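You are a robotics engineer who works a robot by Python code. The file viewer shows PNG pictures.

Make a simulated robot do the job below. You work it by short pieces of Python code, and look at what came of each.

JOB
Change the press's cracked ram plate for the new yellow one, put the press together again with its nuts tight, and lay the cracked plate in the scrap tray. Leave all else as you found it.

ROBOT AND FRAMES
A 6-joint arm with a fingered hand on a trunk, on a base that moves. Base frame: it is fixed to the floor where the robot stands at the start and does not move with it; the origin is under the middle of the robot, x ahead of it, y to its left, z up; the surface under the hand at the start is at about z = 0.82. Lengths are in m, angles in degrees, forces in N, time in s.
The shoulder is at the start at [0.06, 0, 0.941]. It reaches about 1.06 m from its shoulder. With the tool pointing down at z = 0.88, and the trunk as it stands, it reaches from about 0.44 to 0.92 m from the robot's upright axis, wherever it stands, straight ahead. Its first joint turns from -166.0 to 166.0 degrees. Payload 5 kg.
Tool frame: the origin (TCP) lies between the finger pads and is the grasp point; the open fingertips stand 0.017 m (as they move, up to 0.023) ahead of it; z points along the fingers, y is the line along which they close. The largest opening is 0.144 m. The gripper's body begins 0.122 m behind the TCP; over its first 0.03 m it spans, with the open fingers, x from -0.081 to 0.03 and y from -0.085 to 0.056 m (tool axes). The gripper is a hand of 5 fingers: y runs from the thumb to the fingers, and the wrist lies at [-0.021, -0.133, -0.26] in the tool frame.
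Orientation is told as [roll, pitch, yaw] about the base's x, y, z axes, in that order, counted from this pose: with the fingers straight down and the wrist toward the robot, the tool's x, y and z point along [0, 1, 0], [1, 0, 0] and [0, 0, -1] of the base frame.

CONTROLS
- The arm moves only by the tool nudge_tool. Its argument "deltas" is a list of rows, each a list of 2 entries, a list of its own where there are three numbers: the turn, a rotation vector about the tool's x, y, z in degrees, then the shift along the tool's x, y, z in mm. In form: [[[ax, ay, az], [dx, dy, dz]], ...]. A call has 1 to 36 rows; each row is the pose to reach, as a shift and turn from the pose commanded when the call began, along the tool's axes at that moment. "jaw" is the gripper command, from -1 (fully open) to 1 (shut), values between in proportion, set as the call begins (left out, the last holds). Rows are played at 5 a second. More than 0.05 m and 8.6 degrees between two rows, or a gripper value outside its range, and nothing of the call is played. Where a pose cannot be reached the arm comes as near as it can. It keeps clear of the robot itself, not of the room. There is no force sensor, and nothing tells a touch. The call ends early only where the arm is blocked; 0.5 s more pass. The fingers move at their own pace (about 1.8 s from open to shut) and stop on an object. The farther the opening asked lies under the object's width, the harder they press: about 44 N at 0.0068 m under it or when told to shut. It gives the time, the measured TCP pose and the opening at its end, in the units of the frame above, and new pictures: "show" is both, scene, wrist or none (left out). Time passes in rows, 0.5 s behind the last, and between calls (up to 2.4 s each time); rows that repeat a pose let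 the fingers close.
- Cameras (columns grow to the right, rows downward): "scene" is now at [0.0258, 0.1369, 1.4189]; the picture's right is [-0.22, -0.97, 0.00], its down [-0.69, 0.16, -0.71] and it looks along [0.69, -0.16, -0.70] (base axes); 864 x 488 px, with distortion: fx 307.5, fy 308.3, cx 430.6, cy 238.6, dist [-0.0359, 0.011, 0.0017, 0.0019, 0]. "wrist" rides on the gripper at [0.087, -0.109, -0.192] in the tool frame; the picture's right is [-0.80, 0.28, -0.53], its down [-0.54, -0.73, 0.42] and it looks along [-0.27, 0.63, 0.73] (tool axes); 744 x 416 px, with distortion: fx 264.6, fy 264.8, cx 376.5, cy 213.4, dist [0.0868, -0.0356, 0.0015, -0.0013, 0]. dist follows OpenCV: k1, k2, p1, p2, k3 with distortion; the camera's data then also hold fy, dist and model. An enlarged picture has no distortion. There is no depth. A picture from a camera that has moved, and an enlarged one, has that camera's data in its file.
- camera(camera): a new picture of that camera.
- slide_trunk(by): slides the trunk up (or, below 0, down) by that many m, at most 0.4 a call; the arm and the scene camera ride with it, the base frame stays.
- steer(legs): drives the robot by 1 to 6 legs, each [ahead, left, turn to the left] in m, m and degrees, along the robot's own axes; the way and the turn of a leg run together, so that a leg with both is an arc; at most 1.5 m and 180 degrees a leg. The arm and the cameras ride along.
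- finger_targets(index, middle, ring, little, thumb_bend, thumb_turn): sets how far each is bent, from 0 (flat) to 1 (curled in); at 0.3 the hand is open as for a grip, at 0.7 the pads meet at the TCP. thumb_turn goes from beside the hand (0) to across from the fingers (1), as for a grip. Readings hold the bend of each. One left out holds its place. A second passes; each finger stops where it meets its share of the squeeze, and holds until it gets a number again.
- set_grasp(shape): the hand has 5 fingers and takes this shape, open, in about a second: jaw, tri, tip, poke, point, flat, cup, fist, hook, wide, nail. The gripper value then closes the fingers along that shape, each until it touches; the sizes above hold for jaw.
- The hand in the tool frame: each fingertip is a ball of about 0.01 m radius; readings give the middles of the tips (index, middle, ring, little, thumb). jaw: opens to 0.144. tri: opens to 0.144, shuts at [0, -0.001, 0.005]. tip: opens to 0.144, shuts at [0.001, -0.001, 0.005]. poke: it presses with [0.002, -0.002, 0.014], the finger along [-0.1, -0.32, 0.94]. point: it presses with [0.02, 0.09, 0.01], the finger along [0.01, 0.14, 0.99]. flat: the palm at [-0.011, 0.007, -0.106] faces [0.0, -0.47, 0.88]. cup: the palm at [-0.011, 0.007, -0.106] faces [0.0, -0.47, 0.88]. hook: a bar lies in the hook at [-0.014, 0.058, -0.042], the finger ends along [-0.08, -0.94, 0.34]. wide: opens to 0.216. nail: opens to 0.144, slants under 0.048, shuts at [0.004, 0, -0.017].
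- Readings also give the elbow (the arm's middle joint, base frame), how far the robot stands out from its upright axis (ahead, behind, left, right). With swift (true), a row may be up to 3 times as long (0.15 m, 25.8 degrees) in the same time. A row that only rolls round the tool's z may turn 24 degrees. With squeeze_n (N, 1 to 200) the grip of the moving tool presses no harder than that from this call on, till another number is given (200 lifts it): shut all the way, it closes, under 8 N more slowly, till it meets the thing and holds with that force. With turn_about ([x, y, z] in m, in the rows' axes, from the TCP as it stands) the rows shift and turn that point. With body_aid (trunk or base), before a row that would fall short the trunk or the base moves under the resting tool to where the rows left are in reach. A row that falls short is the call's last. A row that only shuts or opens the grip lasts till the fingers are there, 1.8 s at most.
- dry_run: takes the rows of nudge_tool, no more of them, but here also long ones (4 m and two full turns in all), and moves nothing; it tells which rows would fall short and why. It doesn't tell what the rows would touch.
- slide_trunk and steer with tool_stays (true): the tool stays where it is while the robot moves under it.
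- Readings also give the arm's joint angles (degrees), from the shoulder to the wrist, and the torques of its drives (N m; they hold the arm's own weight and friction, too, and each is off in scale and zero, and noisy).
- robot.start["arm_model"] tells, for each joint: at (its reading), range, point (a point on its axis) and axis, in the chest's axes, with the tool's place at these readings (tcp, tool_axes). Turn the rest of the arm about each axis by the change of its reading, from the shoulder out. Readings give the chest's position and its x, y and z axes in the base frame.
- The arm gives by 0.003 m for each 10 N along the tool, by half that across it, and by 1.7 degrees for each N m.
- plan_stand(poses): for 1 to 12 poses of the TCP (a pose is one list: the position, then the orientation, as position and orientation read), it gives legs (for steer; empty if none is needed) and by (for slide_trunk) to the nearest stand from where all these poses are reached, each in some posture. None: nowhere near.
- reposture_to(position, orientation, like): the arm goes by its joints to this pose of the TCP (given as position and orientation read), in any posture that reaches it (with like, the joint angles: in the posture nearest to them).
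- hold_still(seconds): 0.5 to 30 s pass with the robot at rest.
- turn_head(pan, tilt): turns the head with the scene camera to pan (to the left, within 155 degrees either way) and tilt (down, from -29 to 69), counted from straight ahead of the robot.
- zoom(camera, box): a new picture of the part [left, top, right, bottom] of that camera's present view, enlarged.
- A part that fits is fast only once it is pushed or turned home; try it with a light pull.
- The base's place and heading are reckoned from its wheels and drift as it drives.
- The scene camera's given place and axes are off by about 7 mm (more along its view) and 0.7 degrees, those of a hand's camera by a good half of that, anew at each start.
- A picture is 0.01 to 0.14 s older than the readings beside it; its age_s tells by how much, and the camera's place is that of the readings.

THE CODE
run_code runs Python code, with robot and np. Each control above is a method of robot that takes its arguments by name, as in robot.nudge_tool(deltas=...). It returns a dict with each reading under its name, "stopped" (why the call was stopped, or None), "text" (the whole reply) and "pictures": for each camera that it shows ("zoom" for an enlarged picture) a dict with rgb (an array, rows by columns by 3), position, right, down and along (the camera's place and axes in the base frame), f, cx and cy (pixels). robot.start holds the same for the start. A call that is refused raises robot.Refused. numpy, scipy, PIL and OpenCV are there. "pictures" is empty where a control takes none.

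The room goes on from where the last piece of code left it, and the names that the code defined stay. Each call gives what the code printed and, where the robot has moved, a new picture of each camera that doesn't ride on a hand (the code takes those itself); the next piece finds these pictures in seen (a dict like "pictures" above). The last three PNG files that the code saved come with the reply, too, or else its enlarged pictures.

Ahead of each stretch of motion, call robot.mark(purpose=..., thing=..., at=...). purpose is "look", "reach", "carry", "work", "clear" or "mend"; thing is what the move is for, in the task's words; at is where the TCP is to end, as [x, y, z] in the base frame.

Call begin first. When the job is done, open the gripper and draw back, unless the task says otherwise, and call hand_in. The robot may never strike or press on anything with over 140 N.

Request:
begin()

```text
The code runs in /workdir/runs/start0.
clock: 0.0
position: [0.5389, -0.0073, 1.0128]
orientation: [0.0, 0.1, 0.0]
width: 0.1433
shape: jaw
bend: [0.3, 0.3, 0.3, 0.3, 0.3, 0.97]
fingertips: [[0.0091, 0.0807, 0.0052], [-0.0157, 0.0825, 0.0069], [-0.0388, 0.0831, -0.0004], [-0.0616, 0.0795, -0.0254], [-0.0002, -0.083, 0.0032]]
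joint angles: [4.8, -17.0, 0.0, 115.0, -9.8, 52.6, -20.6]
joint torques: [0.19, -19.0, 0.32, -26.84, 0.44, -1.63, 0.02]
elbow: [-0.0059, 0.0079, 1.2913]
trunk travel left (down, up): [-0.35, 0.24]
robot x, y, heading: [0.0004, -0.0002, 0.0]
stands out: [0.646, 0.319, 0.319, 0.319]
chest position: [0.0007, 0.0001, 0.9406]
chest axes: [[1.0, 0.0, -0.0004], [0.0, 1.0, -0.0004], [0.0004, 0.0004, 1.0]]
head pan, tilt: [-12.9, 44.6]
at 0 s; pictures: scene
```

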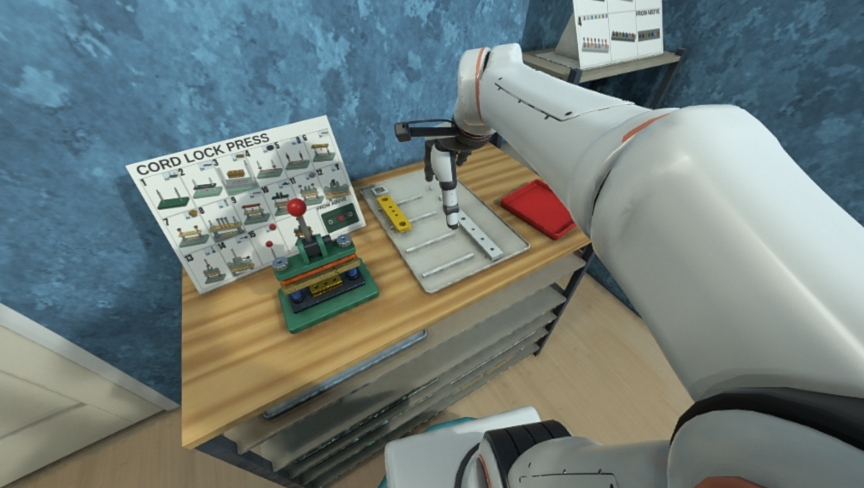

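```python
from PIL import Image
import cv2, json
print({k:(v if k not in('pictures',) else None) for k,v in robot.start.items()})
def save(p,name):
    Image.fromarray(p['rgb']).save(name)
z1=robot.zoom(camera='scene',box=[120,105,380,305])['pictures']['zoom']; save(z1,'z1.png')
z2=robot.zoom(camera='scene',box=[260,190,400,340])['pictures']['zoom']; save(z2,'z2.png')
z3=robot.zoom(camera='scene',box=[350,150,590,305])['pictures']['zoom']; save(z3,'z3.png')
print({k:v for k,v in z2.items() if k!='rgb'}, z2['rgb'].shape)
```

```text
{'stopped': None, 'text': 'clock: 0.0\nposition: [0.5389, -0.0073, 1.0128]\norientation: [0.0, 0.1, 0.0]\nwidth: 0.1433\nshape: jaw\nbend: [0.3, 0.3, 0.3, 0.3, 0.3, 0.97]\nfingertips: [[0.0091, 0.0807, 0.0052], [-0.0157, 0.0825, 0.0069], [-0.0388, 0.0831, -0.0004], [-0.0616, 0.0795, -0.0254], [-0.0002, -0.083, 0.0032]]\njoint angles: [4.8, -17.0, 0.0, 115.0, -9.8, 52.6, -20.6]\njoint torques: [0.19, -19.0, 0.32, -26.84, 0.44, -1.63, 0.02]\nelbow: [-0.0059, 0.0079, 1.2913]\ntrunk travel left (down, up): [-0.35, 0.24]\nrobot x, y, heading: [0.0004, -0.0002, 0.0]\nstands out: [0.646, 0.319, 0.319, 0.319]\nchest position: [0.0007, 0.0001, 0.9406]\nchest axes: [[1.0, 0.0, -0.0004], [0.0, 1.0, -0.0004], [0.0004, 0.0004, 1.0]]\nhead pan, tilt: [-12.9, 44.6]', 'clock': 0.0, 'position': [0.5389, -0.0073, 1.0128], 'orientation': [0.0, 0.1, 0.0], 'width': 0.1433, 'shape': 'jaw', 'bend': [0.3, 0.3, 0.3, 0.3, 0.3, 0.97], 'fingertips': [[0.0091, 0.0807, 0.0052], [-0.0157, 0.0825, 0.0069], [-0.0388, 0.0831, -0.0004], [-0.0616, 0.0795, -0.0254], [-0.0002, -0.083, 0.0032]], 'joint angles': [4.8, -17.0, 0.0, 115.0, -9.8, 52.6, -20.6], 'joint torques': [0.19, -19.0, 0.32, -26.84, 0.44, -1.63, 0.02], 'elbow': [-0.0059, 0.0079, 1.2913], 'trunk travel left (down,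 up)': [-0.35, 0.24], 'robot x, y, heading': [0.0004, -0.0002, 0.0], 'stands out': [0.646, 0.319, 0.319, 0.319], 'chest position': [0.0007, 0.0001, 0.9406], 'chest axes': [[1.0, 0.0, -0.0004], [0.0, 1.0, -0.0004], [0.0004, 0.0004, 1.0]], 'head pan, tilt': [-12.9, 44.6], 'pictures': None, 'arm_model': {'at': [4.78, -16.96, 0.0, 114.97, -9.84, 52.64, -20.59], 'range': [[-164.0, 164.0], [-84.0, 118.0], [0.0, 0.0], [2.0, 147.0], [-164.0, 164.0], [-164.0, 164.0], [-172.0, 172.0]], 'point': [[0.0597, -0.0003, -0.1714], [0.0596, -0.0003, 0.0003], [0.0288, 0.0022, 0.1018], [-0.006, 0.005, 0.35], [0.129, -0.0063, 0.3705], [0.4043, -0.0293, 0.3318], [0.4464, -0.0293, 0.2759]], 'axis': [[0.0004, 0.0004, -1.0], [0.0834, 0.9965, 0.0004], [0.0, 0.0, 0.0], [0.0834, 0.9965, 0.0004], [0.9869, -0.0825, -0.139], [0.5442, 0.8107, -0.2157], [0.6022, 0.0003, -0.7984]], 'slides': [False, False, False, False, False, False, False], 'tcp': [0.5377, -0.0079, 0.0716], 'tool_axes': [[0.0, 1.0, 0.0004], [1.0, 0.0, 0.0004], [0.0004, 0.0004, -1.0]]}}
{'position': array([0.0258, 0.1369, 1.4189]), 'right': array([-2.224e-01, -9.749e-01,  4.000e-04]), 'down': array([-0.6852,  0.156 , -0.7114]), 'along': array([ 0.6935, -0.1586, -0.7028]), 'f': 985.9, 'cx': 758.8, 'cy': 158.1, 'age_s': 0.051} (486, 864, 3)
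at 0 s; pictures: z1.png, z2.png, z3.png
```

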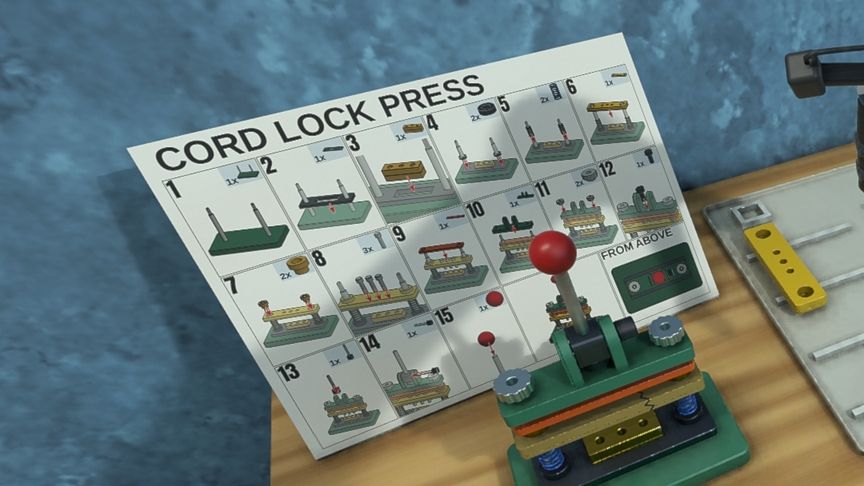

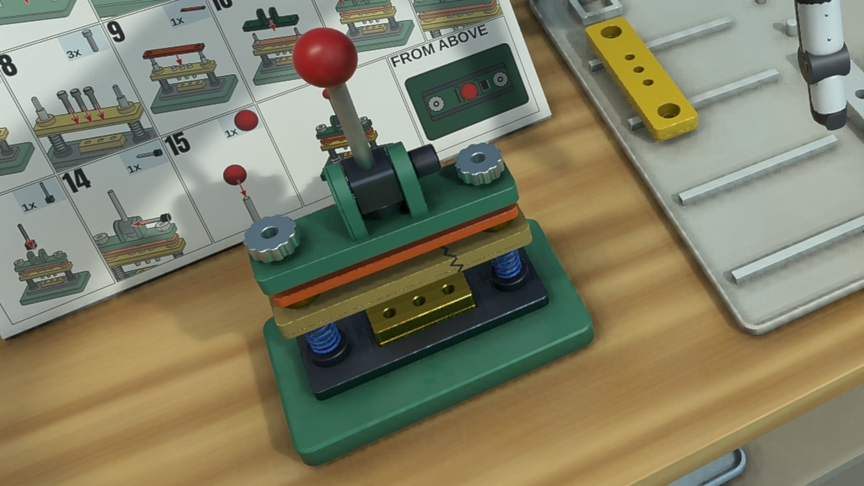

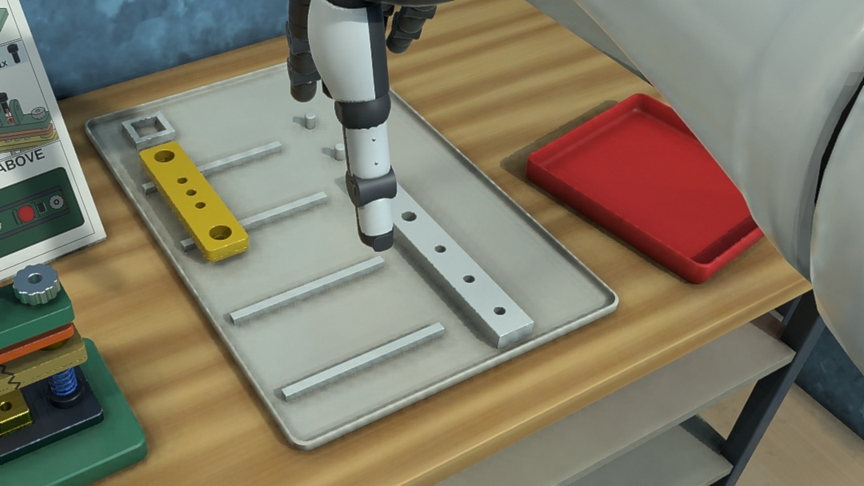

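```python
z1=robot.zoom(camera='scene',box=[215,135,345,208])['pictures']['zoom']; save(z1,'z1.png')
z2=robot.zoom(camera='scene',box=[155,180,290,256])['pictures']['zoom']; save(z2,'z2.png')
z3=robot.zoom(camera='scene',box=[255,155,375,235])['pictures']['zoom']; save(z3,'z3.png')
```

```text
at 0 s; pictures: z1.png, z2.png, z3.png
```

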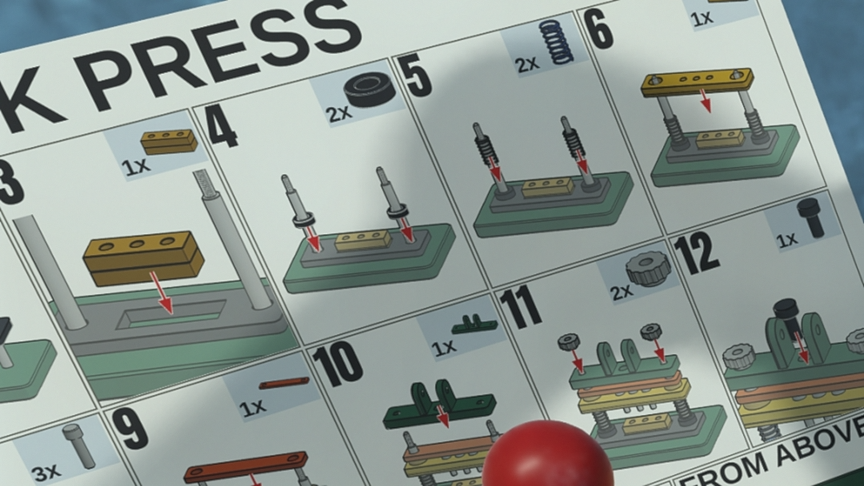

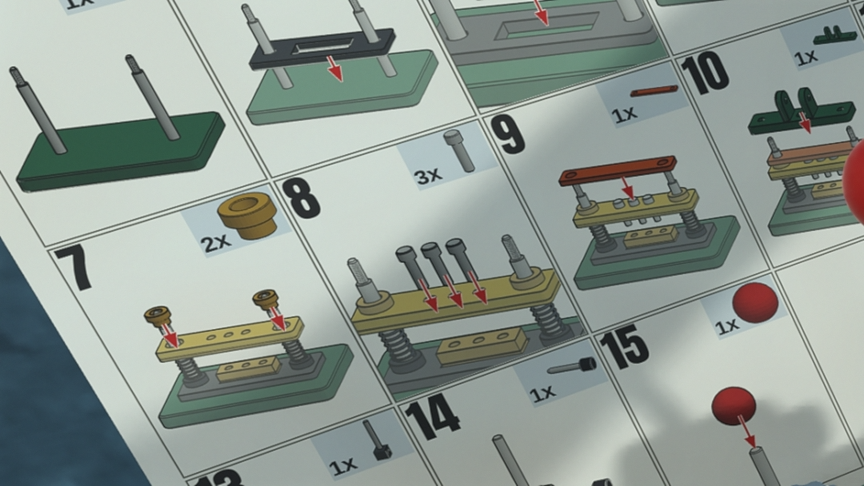

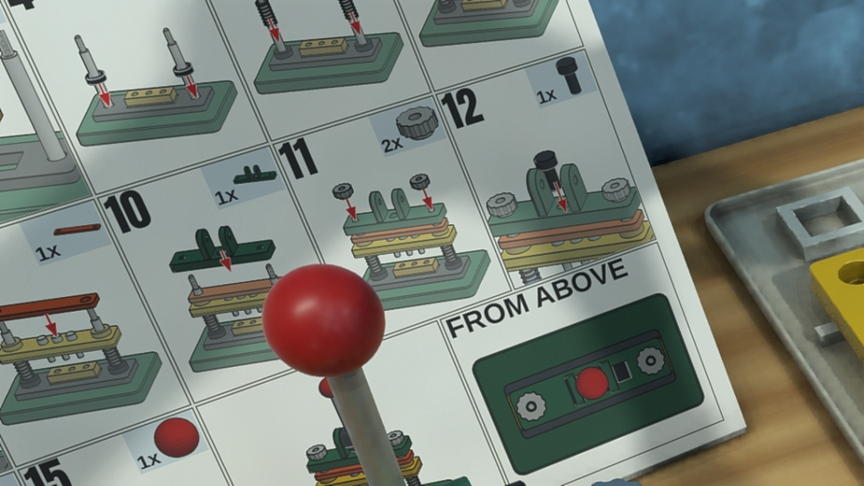

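```python
z1=robot.zoom(camera='scene',box=[262,230,382,320])['pictures']['zoom']; save(z1,'z1.png')
z2=robot.zoom(camera='scene',box=[170,225,290,295])['pictures']['zoom']; save(z2,'z2.png')
w=robot.camera(camera='wrist')['pictures']['wrist']; save(w,'z3.png')
print({k:v for k,v in w.items() if k!='rgb'})
```

```text
{'position': array([0.4289, 0.0806, 1.2032]), 'right': array([ 0.2845, -0.7952,  0.5355]), 'down': array([-0.7258, -0.5436, -0.4216]), 'along': array([ 0.6263, -0.2686, -0.7319]), 'f': 264.6, 'cx': 376.5, 'cy': 213.4, 'fy': 264.8, 'dist': array([ 0.0868, -0.0356,  0.0015, -0.0013,  0.    ]), 'model': 'radial', 'age_s': 0.056}
at 0 s; pictures: z1.png, z2.png, z3.png
```

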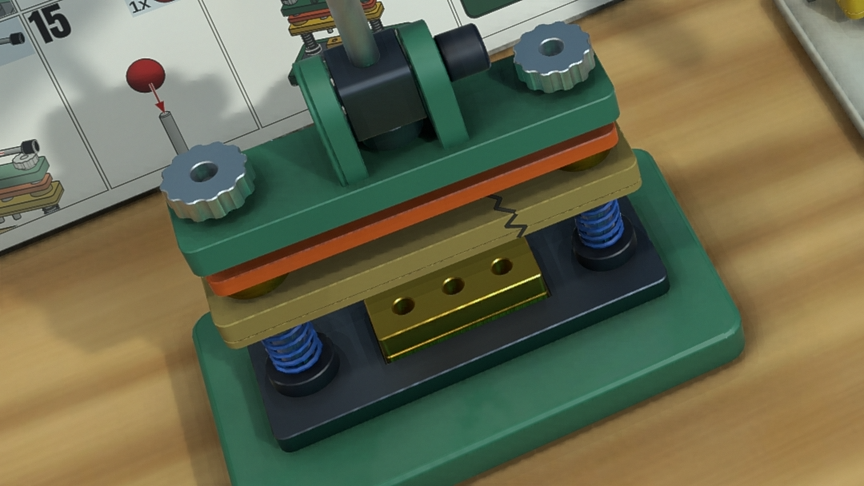

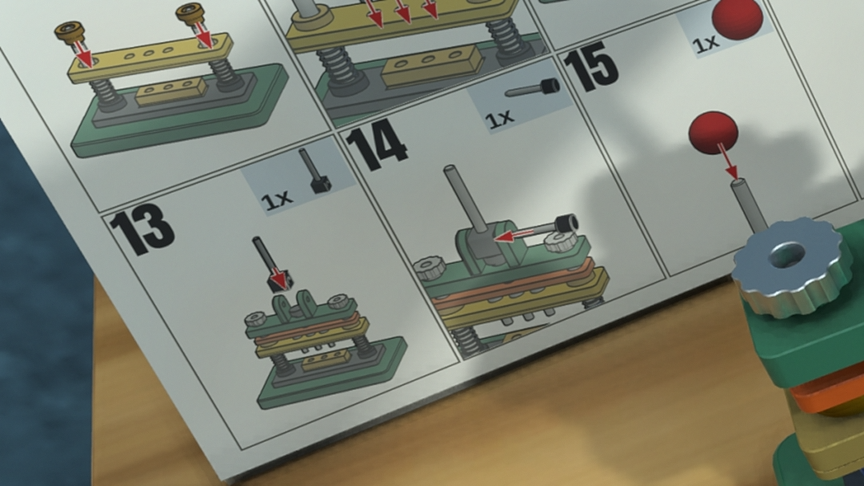

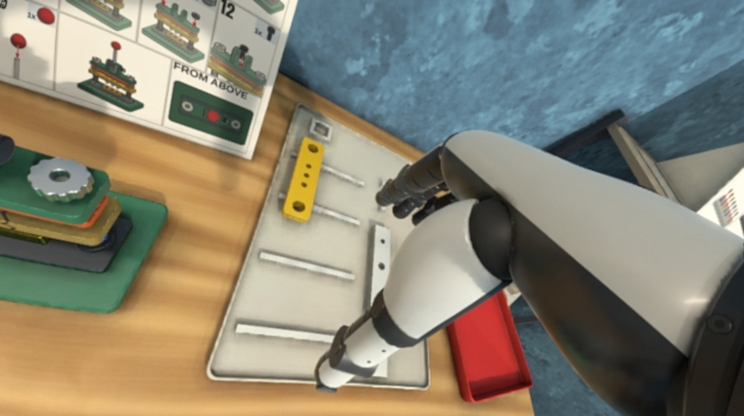

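```python
import time, pickle
from scipy.spatial.transform import Rotation as Rot
from scipy.optimize import least_squares
np.set_printoptions(precision=4,suppress=True,linewidth=160)
R0=np.array([[0,1,0],[1,0,0],[0,0,-1.]]).T
def ori2R(o): return Rot.from_euler('xyz',o,degrees=True).as_matrix()@R0
def R2ori(R): return Rot.from_matrix(R@R0.T).as_euler('xyz',degrees=True)
def camR(p):
    M=np.array([p['right'],p['down'],p['along']]).T
    U,_,Vt=np.linalg.svd(M); return U@Vt
def ray(p,uv):
    K=np.array([[p['f'],0,p['cx']],[0,p.get('fy',p['f']),p['cy']],[0,0,1.]])
    if 'dist' in p and p['dist'] is not None:
        n=cv2.undistortPoints(np.array([[uv]],float),K,np.array(p['dist'],float))[0,0]
    else: n=[(uv[0]-p['cx'])/K[0,0],(uv[1]-p['cy'])/K[1,1]]
    d=camR(p)@np.array([n[0],n[1],1.]); return np.array(p['position'],float),d/np.linalg.norm(d)
def onz(p,uv,z):
    o,d=ray(p,uv); return o+d*(z-o[2])/d[2]
def proj(p,X):
    X=np.atleast_2d(X); c=(X-p['position'])@camR(p)
    K=np.array([[p['f'],0,p['cx']],[0,p.get('fy',p['f']),p['cy']],[0,0,1.]])
    D=np.array(p['dist'],float) if 'dist' in p and p['dist'] is not None else np.zeros(5)
    return cv2.projectPoints(c.reshape(-1,1,3),np.zeros(3),np.zeros(3),K,D)[0].reshape(-1,2)
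def tri(obs):
    A=np.zeros((3,3));b=np.zeros(3)
    rs=[ray(p,uv) for p,uv in obs]
    for o,d in rs:
        M=np.eye(3)-np.outer(d,d);A+=M;b+=M@o
    X=np.linalg.solve(A,b)
    return X,[float(np.linalg.norm(np.cross(X-o,d))) for o,d in rs]
PICS={}
def zoom(cam,box,name):
    r=robot.zoom(camera=cam,box=[int(round(b)) for b in box]); p=r['pictures']['zoom']; p['cam']=cam
    p['read']={k:r.get(k) for k in('position','orientation')}
    PICS[name]=p; save(p,name+'.png'); return p
S_press0=z1; PICS['S_press0']=z1; PICS['W0']=w
r=robot.zoom(camera='wrist',box=[0,130,180,231]); print([k for k in r]); 
a=zoom('wrist',[0,130,180,320],'w0a')
b=zoom('wrist',[250,100,430,240],'w0b')
c=zoom('scene',[360,175,460,240],'s0b')
```

```text
['stopped', 'text', '4.26 times; it has an f, cx and cy of its own', 'pictures']
at 0 s; pictures: w0a.png, w0b.png, s0b.png
```

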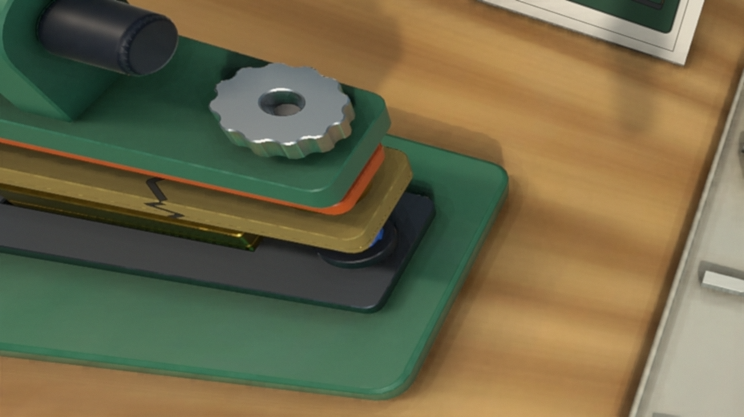

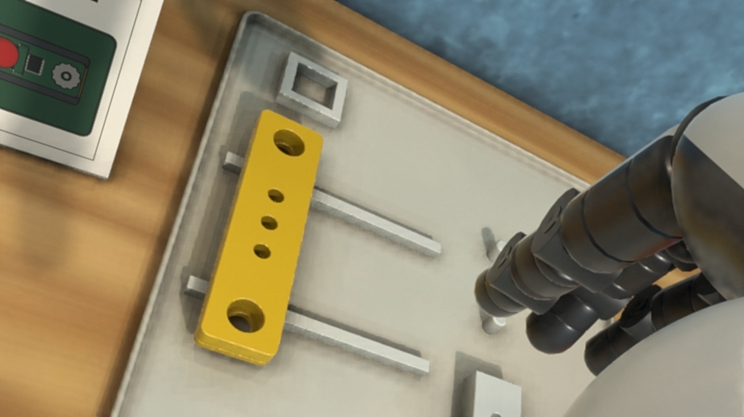

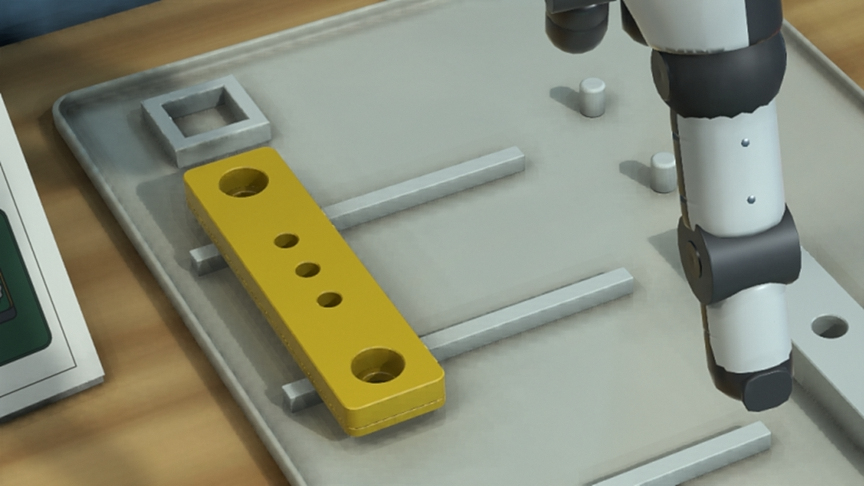

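```python
P=PICS
print('nutR',tri([(P['S_press0'],(552,47)),(P['w0a'],(282,102))]))
for n,s,w_ in [('far',(243,182),(289,143)),('p1',(286,241),(276,196)),('p2',(307,270),(269,223)),('p3',(329,299),(262,251)),('near',(378,365),(245,315))]:
    print(n,tri([(P['s0b'],s),(P['w0b'],w_)]))
print('rail end',tri([(P['s0b'],(522,152)),(P['w0b'],(440,246))]))
print('rail end2',tri([(P['s0b'],(630,274)),(P['w0b'],(430,363))]))
print('base corner',tri([(P['S_press0'],(738,335)),(P['w0a'],(402,386))]))
print('head corner',tri([(P['S_press0'],(615,93)),(P['w0a'],(328,192))]))
print('ram corner',tri([(P['S_press0'],(637,168)),(P['w0a'],(362,239))]))
print('die corner',tri([(P['S_press0'],(666,278)),(P['w0a'],(376,306))]))
print('pin end',tri([(P['S_press0'],(481,46)),(P['w0a'],(153,42))]))
```

```text
nutR (array([0.5026, 0.2099, 0.9739]), [0.0025956692421653218, 0.0025956692421652138])
far (array([0.7526, 0.1058, 0.8717]), [0.0024859770693397743, 0.0024859770693398714])
p1 (array([0.7179, 0.0945, 0.8682]), [0.0017447193077426767, 0.0017447193077427233])
p2 (array([0.7007, 0.0893, 0.8669]), [0.0014268435031850413, 0.0014268435031849905])
p3 (array([0.6836, 0.0839, 0.866 ]), [0.0010577790654273782, 0.0010577790654274415])
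near (array([0.6477, 0.0725, 0.8623]), [7.068319140078978e-05, 7.068319140080542e-05])
rail end (array([ 0.7682, -0.0036,  0.8572]), [0.0020322141676344468, 0.0020322141676344554])
rail end2 (array([ 0.7022, -0.0328,  0.8406]), [0.0023010987491954866, 0.002301098749195624])
base corner (array([0.4612, 0.1612, 0.8295]), [0.0012741492139164944, 0.0012741492139164126])
head corner (array([0.4897, 0.1896, 0.9573]), [0.0023635674968755047, 0.002363567496875559])
ram corner (array([0.4912, 0.1889, 0.912 ]), [0.0017950198972644484, 0.0017950198972644645])
die corner (array([0.4827, 0.1873, 0.8496]), [0.0015823193371559531, 0.001582319337155973])
pin end (array([0.4975, 0.2342, 0.9844]), [0.002620311615053559, 0.0026203116150534983])
at 0 s; pictures: none, as the robot has not moved
```

```python
S0=robot.start['pictures']['scene']; PICS['S0']=S0
for z in (0.95,0.96,0.97):
    a=onz(P['S_press0'],(552,47),z); b=onz(P['S_press0'],(204,172),z)
    print(z,a,b,np.linalg.norm(a-b),np.degrees(np.arctan2(*(b-a)[[0,1]])))
for z in (0.84,0.85,0.86):
    a=onz(P['S_press0'],(603,240),z); b=onz(P['S_press0'],(300,365),z)
    print('washers',z,a,b,np.linalg.norm(a-b))
for z in (0.835,0.845,0.855):
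    a=onz(P['s0b'],(243,182),z); b=onz(P['s0b'],(378,365),z)
    print('yellow',z,a,b,np.linalg.norm(a-b),np.degrees(np.arctan2(*(a-b)[[1,0]])))
for n,uv in dict(tableFL=(184,447),tableFR=(592,240),trayFL=(429,293),trayFR=(530,247),trayBL=(360,189),redBL=(500,201),redFL=(556,239),redBR=(536,181),cardBL=(201,294),cardBR=(366,226)).items():
    print(n,onz(S0,uv,0.822))
a=zoom('scene',[270,190,370,280],'s0c')
b=zoom('scene',[395,205,535,295],'s0d')
c=zoom('wrist',[200,220,440,400],'w0c')
```

```text
0.95 [0.5308 0.2161 0.95  ] [0.4916 0.3455 0.95  ] 0.1352300385106013 -16.86244970646595
0.96 [0.5201 0.2144 0.96  ] [0.4817 0.3411 0.96  ] 0.13234605389745127 -16.862449706465927
0.97 [0.5093 0.2127 0.97  ] [0.4717 0.3366 0.97  ] 0.12946206928430137 -16.86244970646589
washers 0.84 [0.5189 0.2155 0.84  ] [0.4795 0.3423 0.84  ] 0.13276299543187908
washers 0.85 [0.5104 0.2142 0.85  ] [0.4716 0.3388 0.85  ] 0.1304696287807843
washers 0.86 [0.5018 0.2128 0.86  ] [0.4638 0.3352 0.86  ] 0.12817626212968947
yellow 0.835 [0.8034 0.106  0.835 ] [0.6783 0.0694 0.835 ] 0.13030348603564496 16.308333146538562
yellow 0.845 [0.7901 0.1065 0.845 ] [0.6671 0.0705 0.845 ] 0.12807187983534282 16.308333146538544
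yellow 0.855 [0.7767 0.107  0.855 ] [0.656  0.0717 0.855 ] 0.1258402736350406 16.30833314653856
tableFL [0.2266 0.5141 0.822 ]
tableFR [ 0.5108 -0.4324  0.822 ]
trayFL [0.4392 0.0462 0.822 ]
trayFR [ 0.5243 -0.2517  0.822 ]
trayBL [0.8946 0.1787 0.822 ]
redBL [ 0.7307 -0.2489  0.822 ]
redFL [ 0.5365 -0.3361  0.822 ]
redBR [ 0.8083 -0.4122  0.822 ]
cardBL [0.555 0.577 0.822]
cardBR [0.7067 0.1728 0.822 ]
at 0 s; pictures: s0c.png, s0d.png, w0c.png
```

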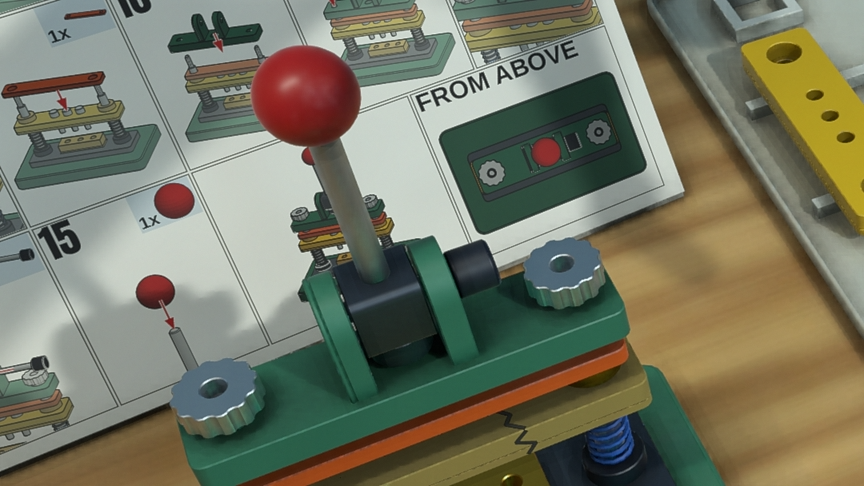

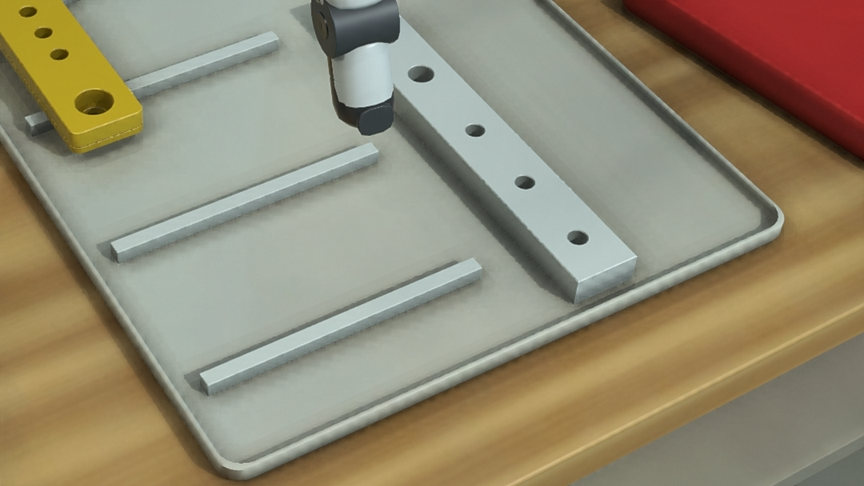

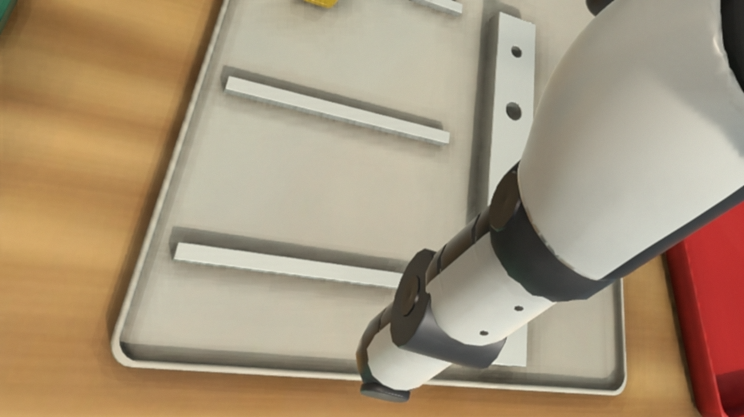

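```python
def on_vert(p,uv,xy):
    o,d=ray(p,uv); t=np.dot(np.array(xy[:2])-o[:2],d[:2])/np.dot(d[:2],d[:2]); X=o+t*d
    return X, np.linalg.norm(X[:2]-np.array(xy[:2]))
zt=0.972
nR=onz(P['s0c'],(563,264),zt); nL=onz(P['s0c'],(213,388),zt); C=(nR+nL)/2
print(nR,nL,C,np.linalg.norm(nR-nL))
K,e=on_vert(P['s0c'],(306,96),C); print('knob',K,e,'r',54/P['s0c']['f']*np.linalg.norm(K-P['s0c']['position']))
print('rod foot',on_vert(P['s0c'],(371,272),C))
print('nut r',40/P['s0c']['f']*np.dot(nR-P['s0c']['position'],P['s0c']['along']))
class St: pass
st=St(); st.p=np.array(robot.start['position']); st.R=ori2R([0,0,0])
def rows_to(poses,p0=None,R0_=None):
    p0=st.p if p0 is None else p0; Rr=st.R if R0_ is None else R0_
    return [[list(map(float,np.degrees(Rot.from_matrix(Rr.T@R).as_rotvec()))),list(map(float,1000*(Rr.T@(np.array(p)-p0))))] for p,R in poses]
def dry(poses):
    r=robot.dry_run(deltas=rows_to(poses)); return r['text']
for nm,n,yaws in (('R',nR,[17,57,17,-23,-60]),('L',nL,[17,60,107,150,175,197,220,240]),('L-',nL,[17,-30,-73,-120,-140,-163,-190])):
    print(nm,dry([(n+[0,0,0.0],ori2R([0,0,y])) for y in yaws]))
```

```text
[0.5067 0.212  0.972 ] [0.47  0.336 0.972] [0.4883 0.274  0.972 ] 0.1292676463683384
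knob [0.4885 0.2736 1.0801] 0.00044027000063529063 r 0.01932827587142146
rod foot (array([0.4881, 0.2749, 0.9997]), np.float64(0.0009403900052554579))
nut r 0.015437402623134379
R every row is in reach
fingertips at the last pose, as now bent (base frame): [[0.554, 0.146, 0.966], [0.533, 0.133, 0.965], [0.514, 0.12, 0.971], [0.493, 0.112, 0.997], [0.464, 0.284, 0.968]]
L would fall short: row 5, 6, 7, 8 (row 5: joint 6 at its end (1 is at the shoulder); short by 0.002 m and 20.0 degrees; the last pose is in reach with the trunk moved by 0.05 m; with body_aid the robot looks for a place from which the rows are in reach)
fingertips at the last pose, as now bent (base frame): [[0.437, 0.261, 0.966], [0.414, 0.273, 0.965], [0.394, 0.283, 0.971], [0.376, 0.297, 0.997], [0.511, 0.408, 0.968]]
L- would fall short: row 4, 5, 6, 7 (row 4: joint 5 at its end (1 is at the shoulder); short by 0.001 m and 15.0 degrees; another posture of the arm reaches the last pose; with body_aid the robot looks for a place from which the rows are in reach)
fingertips at the last pose, as now bent (base frame): [[0.388, 0.341, 0.966], [0.391, 0.366, 0.965], [0.394, 0.389, 0.971], [0.401, 0.41, 0.997], [0.551, 0.321, 0.968]]
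at 0 s; pictures: scene
```

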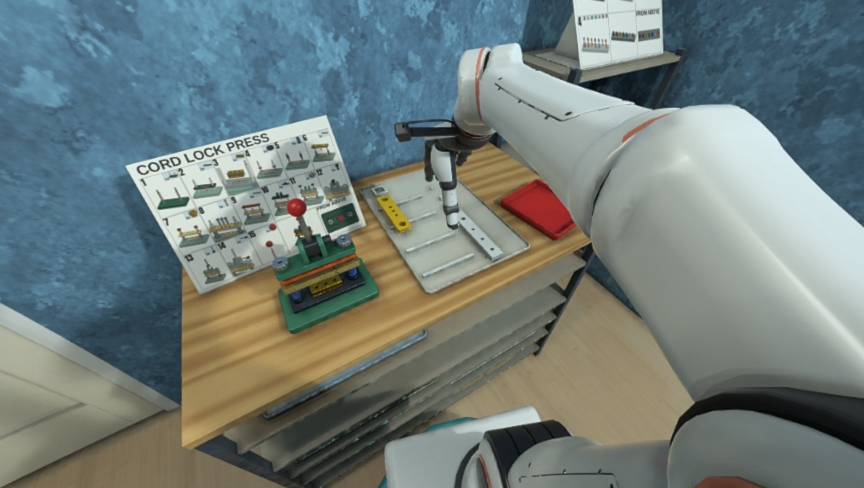

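```python
AM=robot.start['arm_model']
def fk(q,chest=np.array([0.0007,0.0001,0.9406]),allpts=False):
    T=np.eye(4); pts=[]
    for i in range(7):
        a=np.array(AM['axis'][i]); p=np.array(AM['point'][i])
        pts.append(T[:3,:3]@p+T[:3,3]+chest)
        if np.linalg.norm(a)<.5: continue
        R=Rot.from_rotvec(a/np.linalg.norm(a)*np.radians(q[i]-AM['at'][i])).as_matrix()
        M=np.eye(4);M[:3,:3]=R;M[:3,3]=p-R@p; T=T@M
    pos=T[:3,:3]@np.array(AM['tcp'])+T[:3,3]+chest
    R=T[:3,:3]@np.array(AM['tool_axes']).T
    return (pos,R,np.array(pts)) if allpts else (pos,R)
IDX=[0,1,3,4,5,6]
def ik(p,R,q0,dz=0):
    ch=np.array([0.0007,0.0001,0.9406+dz])
    def f(x):
        q=np.zeros(7);q[IDX]=x; pp,RR=fk(q,ch)
        return np.r_[(pp-p)*3,Rot.from_matrix(RR@R.T).as_rotvec()]
    s=least_squares(f,np.array(q0)[IDX]); q=np.zeros(7);q[IDX]=s.x
    return q,np.linalg.norm(s.fun)
def Rz(a): return Rot.from_euler('z',a,degrees=True).as_matrix()
def Rty(a): return Rot.from_euler('y',a,degrees=True).as_matrix()
def Rtx(a): return Rot.from_euler('x',a,degrees=True).as_matrix()
def handR(yaw,lean=0):
    # lean>0: hand body leans toward the tool's +x side
    return Rz(yaw)@R0@Rty(-lean)
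print(handR(17,40)[:,2])
q0=np.array(AM['at'])
for dz in (0,0.1,0.2):
    q=q0.copy()
    for y in (17,60,107,135,160,197,230):
        q,e=ik(nL,handR(y),q,dz); print(dz,y,q.round(0),round(e,4))
q=q0.copy()
for y in (17,-23,17,57):
    q,e=ik(nL,handR(y,42),q); print('lean',y,q.round(0),round(e,4),fk(q,allpts=True)[2][[3,5]].round(3).tolist())
q=q0.copy()
for y in (17,-23,17,57):
    q,e=ik(nR,handR(y,0),q); print('R',y,q.round(0),round(e,4),fk(q,allpts=True)[2][[3,5]].round(3).tolist())
print(dry([(nL,handR(y,42)) for y in (17,-30,17,65)]))
a=zoom('scene',[385,105,505,235],'s0e')
```

```text
[ 0.1879 -0.6147 -0.766 ]
0 17 [-44.  -7.   0. 112. -37.  51.  25.] 0.0
0 60 [-30.  -5.   0. 109.  11.  53. -57.] 0.0
0 107 [ -25.   11.    0.   91.   11.   90. -118.] 0.0
0 135 [ -26.   22.    0.   77.   -3.  115. -148.] 0.0
0 160 [ -30.   30.    0.   64.  -25.  140. -180.] 0.0
0 197 [ -37.   35.    0.   58.  -76.  180. -247.] 0.0468
0 230 [ -43.   33.    0.   61.  -95.  180. -278.] 0.0644
0.1 17 [-44.  -3.   0. 122. -41.  36.  41.] 0.0
0.1 60 [-30.   0.   0. 119.  24.  38. -64.] 0.0
0.1 107 [ -25.   15.    0.  101.   19.   77. -122.] 0.0
0.1 135 [ -26.   25.    0.   87.    4.  101. -148.] 0.0
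0.1 160 [ -30.   32.    0.   75.  -13.  120. -174.] 0.0
0.1 197 [ -37.   39.    0.   64.  -45.  145. -217.] 0.0
0.1 230 [ -43.   39.    0.   65.  -65.  148. -247.] 0.0
0.2 17 [-44.   6.   0. 128. -59.  23.  68.] 0.0
0.2 60 [ -30.    9.    0.  124. -120.  -25.  111.] 0.0
0.2 107 [ -25.   22.    0.  106. -116.  -66.   88.] 0.0
0.2 135 [ -26.   31.    0.   92. -118.  -88.   81.] 0.0
0.2 160 [ -30.   38.    0.   81. -119. -106.   75.] 0.0
0.2 197 [ -37.   44.    0.   71. -124. -125.   62.] 0.0
0.2 230 [ -43.   43.    0.   72. -139. -127.   39.] 0.0
lean 17 [-62.  11.   0.  98. -83.  91.  21.] 0.0 [[0.11, 0.095, 1.28], [0.296, 0.448, 1.18]]
lean -23 [-57.  33.   0.  67. -99. 138.   9.] 0.0 [[0.185, 0.19, 1.215], [0.409, 0.534, 1.18]]
lean 17 [-62.  11.   0.  98. -83.  91.  21.] 0.0 [[0.11, 0.095, 1.28], [0.296, 0.448, 1.18]]
lean 57 [-57. -10.   0. 122. -70.  45.  12.] 0.0 [[0.047, -0.02, 1.296], [0.265, 0.31, 1.18]]
R 17 [-25. -14.   0. 118. -20.  46.   1.] 0.0 [[0.017, -0.021, 1.293], [0.385, 0.153, 1.232]]
R -23 [-38.  -8.   0. 112. -57.  72.  55.] 0.0 [[0.054, -0.005, 1.297], [0.376, 0.245, 1.232]]
R 17 [-25. -14.   0. 118. -20.  46.   1.] 0.0 [[0.017, -0.021, 1.293], [0.385, 0.153, 1.232]]
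R 57 [-13.  -7.   0. 112.  16.  61. -75.] 0.0 [[0.055, -0.002, 1.297], [0.452, 0.089, 1.232]]
every row is in reach
fingertips at the last pose, as now bent (base frame): [[0.5, 0.411, 0.962], [0.518, 0.403, 0.978], [0.531, 0.399, 0.997], [0.528, 0.396, 1.032], [0.436, 0.26, 0.969]]
at 0 s; pictures: scene, s0e.png
```

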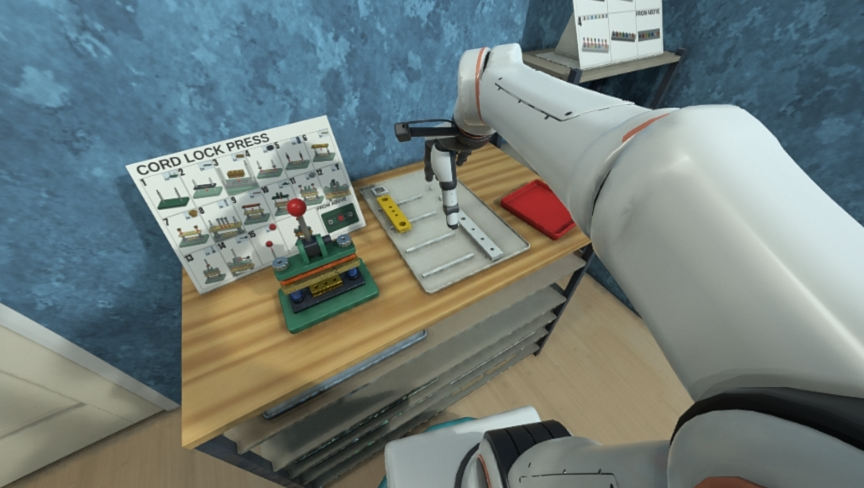

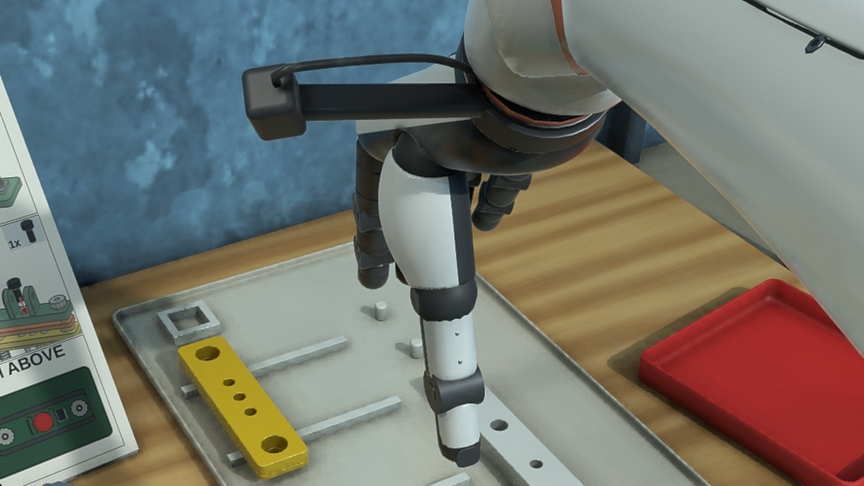

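```python
from scipy.spatial.transform import Slerp
YAW=16.8
U=np.array([np.cos(np.radians(YAW)),np.sin(np.radians(YAW)),0]); V=np.array([-U[1],U[0],0]); Z=np.array([0,0,1.])
LOG=[]
def note_read(r,tag=''):
    st.r=r; st.mp=np.array(r['position']); st.mR=ori2R(r['orientation'])
    LOG.append(dict(tag=tag,cp=st.p.copy(),cR=st.R.copy(),r={k:v for k,v in r.items() if k not in('pictures','text')}))
def rep(r=None):
    r=r or st.r
    print('t',r.get('clock'),'pos',r['position'],'ori',r['orientation'],'w',r.get('width'),'| err mm',((st.mp-st.p)*1000).round(1),'deg',np.degrees(Rot.from_matrix(st.mR@st.R.T).as_rotvec()).round(2),'stopped:',r['stopped'])
def tips(r=None):
    r=r or st.r; return np.array(r['fingertips'])
def play(poses,jaw=None,squeeze=None,tag='',quiet=False,**kw):
    r=None
    for i in range(0,len(poses),36):
        ch=poses[i:i+36]; a=dict(deltas=rows_to(ch)); a.update(kw)
        if jaw is not None and i==0: a['jaw']=float(jaw)
        if squeeze is not None and i==0: a['squeeze_n']=squeeze
        r=robot.nudge_tool(**a)
        st.p=np.array(ch[-1][0],float); st.R=ch[-1][1].copy(); note_read(r,tag)
        if r['stopped'] or 'short' in r['text']:
            print('!!',r['text']); st.bad=True; return r
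    st.bad=False
    if not quiet: rep(r)
    return r
def path(wps,v=0.035,w=7.5,blend=0.03,nmin=2,ease=True):
    # wps: list of (p,R); smooth path from the commanded pose; v m/row, w deg/row at most
    P_=[st.p]+[np.array(a,float) for a,_ in wps]; Rs=[st.R]+[b for _,b in wps]
    seg=[max(np.linalg.norm(P_[i+1]-P_[i])/v,np.degrees(Rot.from_matrix(Rs[i].T@Rs[i+1]).magnitude())/w,1e-6) for i in range(len(wps))]
    T=np.r_[0,np.cumsum(seg)]; sl=Slerp(T,Rot.from_matrix(np.array(Rs))); P_=np.array(P_)
    def pos(t): return np.array([np.interp(t,T,P_[:,k]) for k in range(3)])
    def spos(t):
        h=min(blend/v,t,T[-1]-t)
        if h<=1e-9 or len(wps)==1: return pos(t)
        return np.mean([pos(t+s) for s in np.linspace(-h,h,9)],axis=0)
    if ease:
        n=max(nmin,int(np.ceil(T[-1]+2 if T[-1]>2 else T[-1]*2)))
        wt=np.minimum(1,np.minimum(np.arange(1,n+1),np.arange(n,0,-1))/3.0)
    else:
        n=max(nmin,int(np.ceil(T[-1]))); wt=np.ones(n)
    ts=np.minimum(np.cumsum(wt)/wt.sum()*T[-1],T[-1])
    return [(spos(t),sl(t).as_matrix()) for t in ts]
def go(wps,jaw=None,squeeze=None,tag='',**k): return play(path(wps,**k),jaw=jaw,squeeze=squeeze,tag=tag)
def J(wd): return 1-wd/0.072
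def wpic(name):
    p=robot.camera(camera='wrist')['pictures']['wrist']; p['cam']='wrist'; p['tcp']=(st.mp.copy(),st.mR.copy()); p['tips']=tips(); PICS[name]=p; save(p,name+'.png'); return p
def wcam():
    # nominal wrist camera at present pose
    return dict(position=st.mp+st.mR@WP,right=st.mR@WR[:,0],down=st.mR@WR[:,1],along=st.mR@WR[:,2],f=264.6,fy=264.8,cx=376.5,cy=213.4,dist=PICS['W0']['dist'])
note_read(robot.start)
WP=st.mR.T@(PICS['W0']['position']-st.mp); WR=st.mR.T@camR(PICS['W0']); print(WP,WR)
def zat(cam,X,name,mag=6):
    c=wcam() if cam=='wrist' else st.scam
    W,H=(744,416) if cam=='wrist' else (864,488)
    u,v=proj(c,X)[0]; hw,hh=W/mag/2,H/mag/2
    u=np.clip(u,hw,W-hw); v=np.clip(v,hh,H-hh)
    p=zoom(cam,[u-hw,v-hh,u+hw,v+hh],name); p['tcp']=(st.mp.copy(),st.mR.copy()); p['tips']=tips(); return p
st.scam=S0
for n in ('W0','w0a','w0b','w0c'): PICS[n]['tcp']=(st.mp.copy(),st.mR.copy()); PICS[n]['cam']='wrist'
robot.mark(purpose='reach',thing='right nut of the press',at=[float(x) for x in nR])
r=robot.set_grasp(shape='tip'); note_read(r); print(r['text'])
go([(nR-0.045*V+0.04*Z,handR(YAW))],jaw=J(0.05))
print(st.r['text'])
wpic('w1'); zat('wrist',nR,'w1a',4); zat('wrist',nL,'w1b',4)
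```

```text
[ 0.0879 -0.1103 -0.1902] [[-0.7952 -0.5436 -0.2687]
 [ 0.2836 -0.7251  0.6276]
 [-0.5359  0.4229  0.7307]]
clock: 0.9
position: [0.5389, -0.0072, 1.013]
orientation: [-0.1, 0.1, -0.1]
width: 0.1402
shape: tip
bend: [0.32, 0.9, 0.94, 0.92, 0.31, 0.97]
fingertips: [[0.0015, 0.0762, 0.0055], [-0.0133, -0.0048, -0.0592], [-0.036, -0.0102, -0.0761], [-0.0514, -0.0122, -0.0786], [-0.0002, -0.083, 0.0032]]
joint angles: [4.7, -17.0, 0.0, 115.0, -10.0, 52.6, -20.4]
joint torques: [-0.26, -17.57, 0.18, -26.73, 0.32, -1.58, 0.02]
elbow: [-0.0071, 0.0049, 1.2902]
trunk travel left (down, up): [-0.35, 0.24]
robot x, y, heading: [0.0004, -0.0002, 0.0]
stands out: [0.628, 0.319, 0.319, 0.319]
chest position: [0.0006, 0.0001, 0.9406]
chest axes: [[1.0, 0.0, -0.0003], [0.0, 1.0, -0.0004], [0.0003, 0.0004, 1.0]]
head pan, tilt: [-12.9, 44.6]
t 3.5 pos [0.5199, 0.1683, 1.0121] ori [-0.4, -0.1, 16.7] w 0.0479 | err mm [ 0.2 -0.7  0.1] deg [-0.35 -0.21 -0.1 ] stopped: None
clock: 3.5
position: [0.5199, 0.1683, 1.0121]
orientation: [-0.4, -0.1, 16.7]
width: 0.0479
shape: tip
bend: [0.56, 0.93, 0.95, 0.96, 0.57, 1.0]
fingertips: [[0.0, 0.0357, 0.0062], [-0.0116, -0.0051, -0.067], [-0.0344, -0.0105, -0.0793], [-0.051, -0.0109, -0.0881], [0.0, -0.0355, 0.0041]]
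joint angles: [-18.2, -15.6, 0.0, 113.7, -15.5, 52.2, -11.5]
joint torques: [0.4, -19.01, 0.16, -26.91, 0.12, -1.56, -0.04]
elbow: [0.0023, -0.0196, 1.2935]
joints allow a turn about the tool's z of: [130.0, -110.0]
trunk travel left (down, up): [-0.35, 0.24]
robot x, y, heading: [0.0004, -0.0002, 0.0]
stands out: [0.586, 0.319, 0.319, 0.319]
chest position: [0.0006, 0.0004, 0.9406]
chest axes: [[1.0, 0.0, -0.0004], [0.0, 1.0, -0.0007], [0.0004, 0.0007, 1.0]]
head pan, tilt: [-12.9, 44.6]
at 4 s; pictures: scene, w1.png, w1a.png, w1b.png
```

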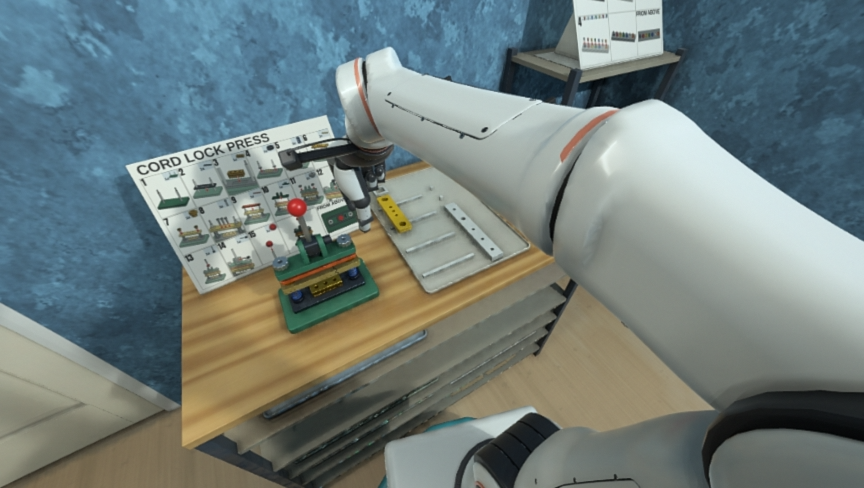

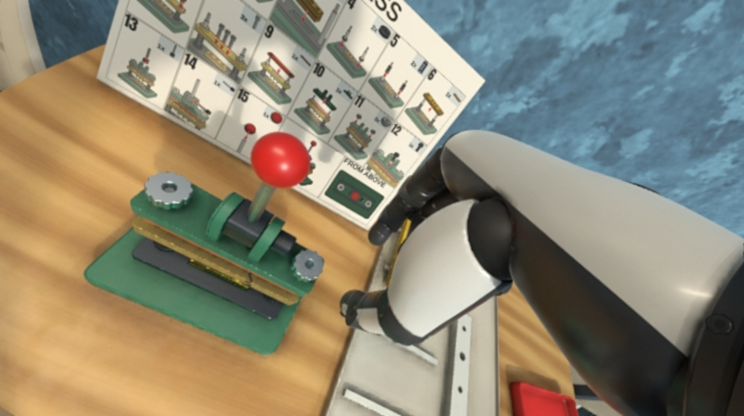

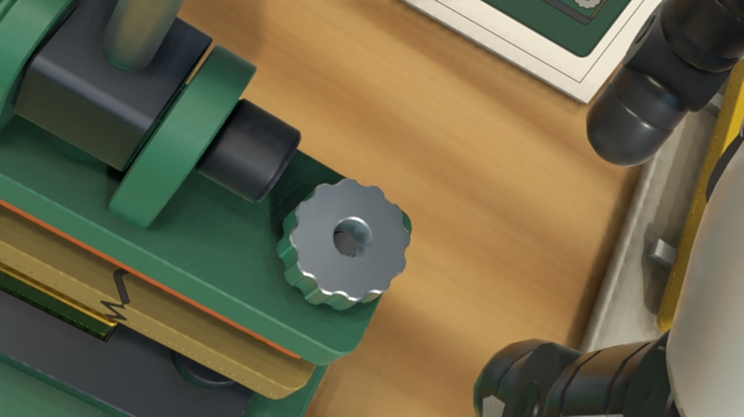

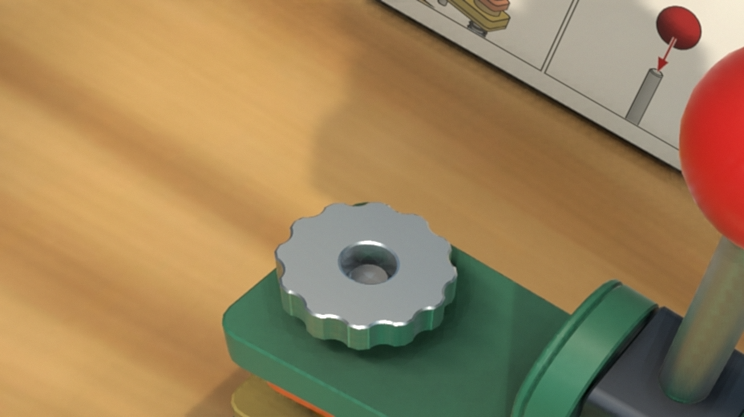

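```python
def zq(cam,box):
    r=robot.zoom(camera=cam,box=[int(round(b)) for b in box]); p=r['pictures']['zoom']; p['cam']=cam; return p
t0=time.time()
T1=[zq('wrist',[x,y,x+248,y+139]) for x in (90,250) for y in (0,100)]
TS=[zq('scene',[x,y,x+144,y+81]) for x in (120,235) for y in (112,175,220)]
print(time.time()-t0)
w1=PICS['w1']; W0=PICS['W0']
print(st.mR.T@(w1['position']-st.mp), st.mR.T@camR(w1))
print({k:v for k,v in TS[0].items() if k!='rgb'})
print(tri([(S0,(201,294)),(w1,(97,78))]), tri([(S0,(366,226)),(w1,(368,230)),(W0,(252,159))]), tri([(S0,(326,116)),(w1,(485,81))]))
print('nutR',tri([(P['S_press0'],(552,47)),(P['w0a'],(282,102)),(P['w1a'],(353,236))]),tri([(P['w0a'],(282,102)),(P['w1a'],(353,236))]))
print('nutL',tri([(P['S_press0'],(204,172)),(P['w1b'],(369,262))]))
save(T1[2],'a.png'); save(TS[1],'b.png')
```

```text
11.768179655075073
[ 0.0878 -0.1099 -0.1914] [[-0.7973 -0.5414 -0.267 ]
 [ 0.2828 -0.7258  0.6271]
 [-0.5333  0.4245  0.7317]]
{'position': array([0.0257, 0.1373, 1.4188]), 'right': array([-0.2224, -0.975 ,  0.0007]), 'down': array([-0.6852,  0.1558, -0.7115]), 'along': array([ 0.6936, -0.1587, -0.7027]), 'f': 1734.8, 'cx': 1817.1, 'cy': 744.0, 'age_s': 0.029, 'cam': 'scene'}
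(array([0.5502, 0.5705, 0.8223]), [0.005251176834115654, 0.0052511768341155915]) (array([0.7004, 0.1707, 0.8246]), [0.002898512152612457, 0.0024622241637859378, 0.0021671080770474605]) (array([0.8909, 0.2279, 1.0711]), [0.005258291347277432, 0.0052582913472775045])
nutR (array([0.5013, 0.21  , 0.9739]), [0.0031351101956444984, 0.0024614541888667058, 0.0020866521738731954]) (array([0.5025, 0.2103, 0.9678]), [0.0005351332489782172, 0.0005351332489782762])
nutL (array([0.463 , 0.3294, 0.9771]), [0.00373168828872913, 0.0037316882887289504])
at 4 s; pictures: a.png, b.png
```

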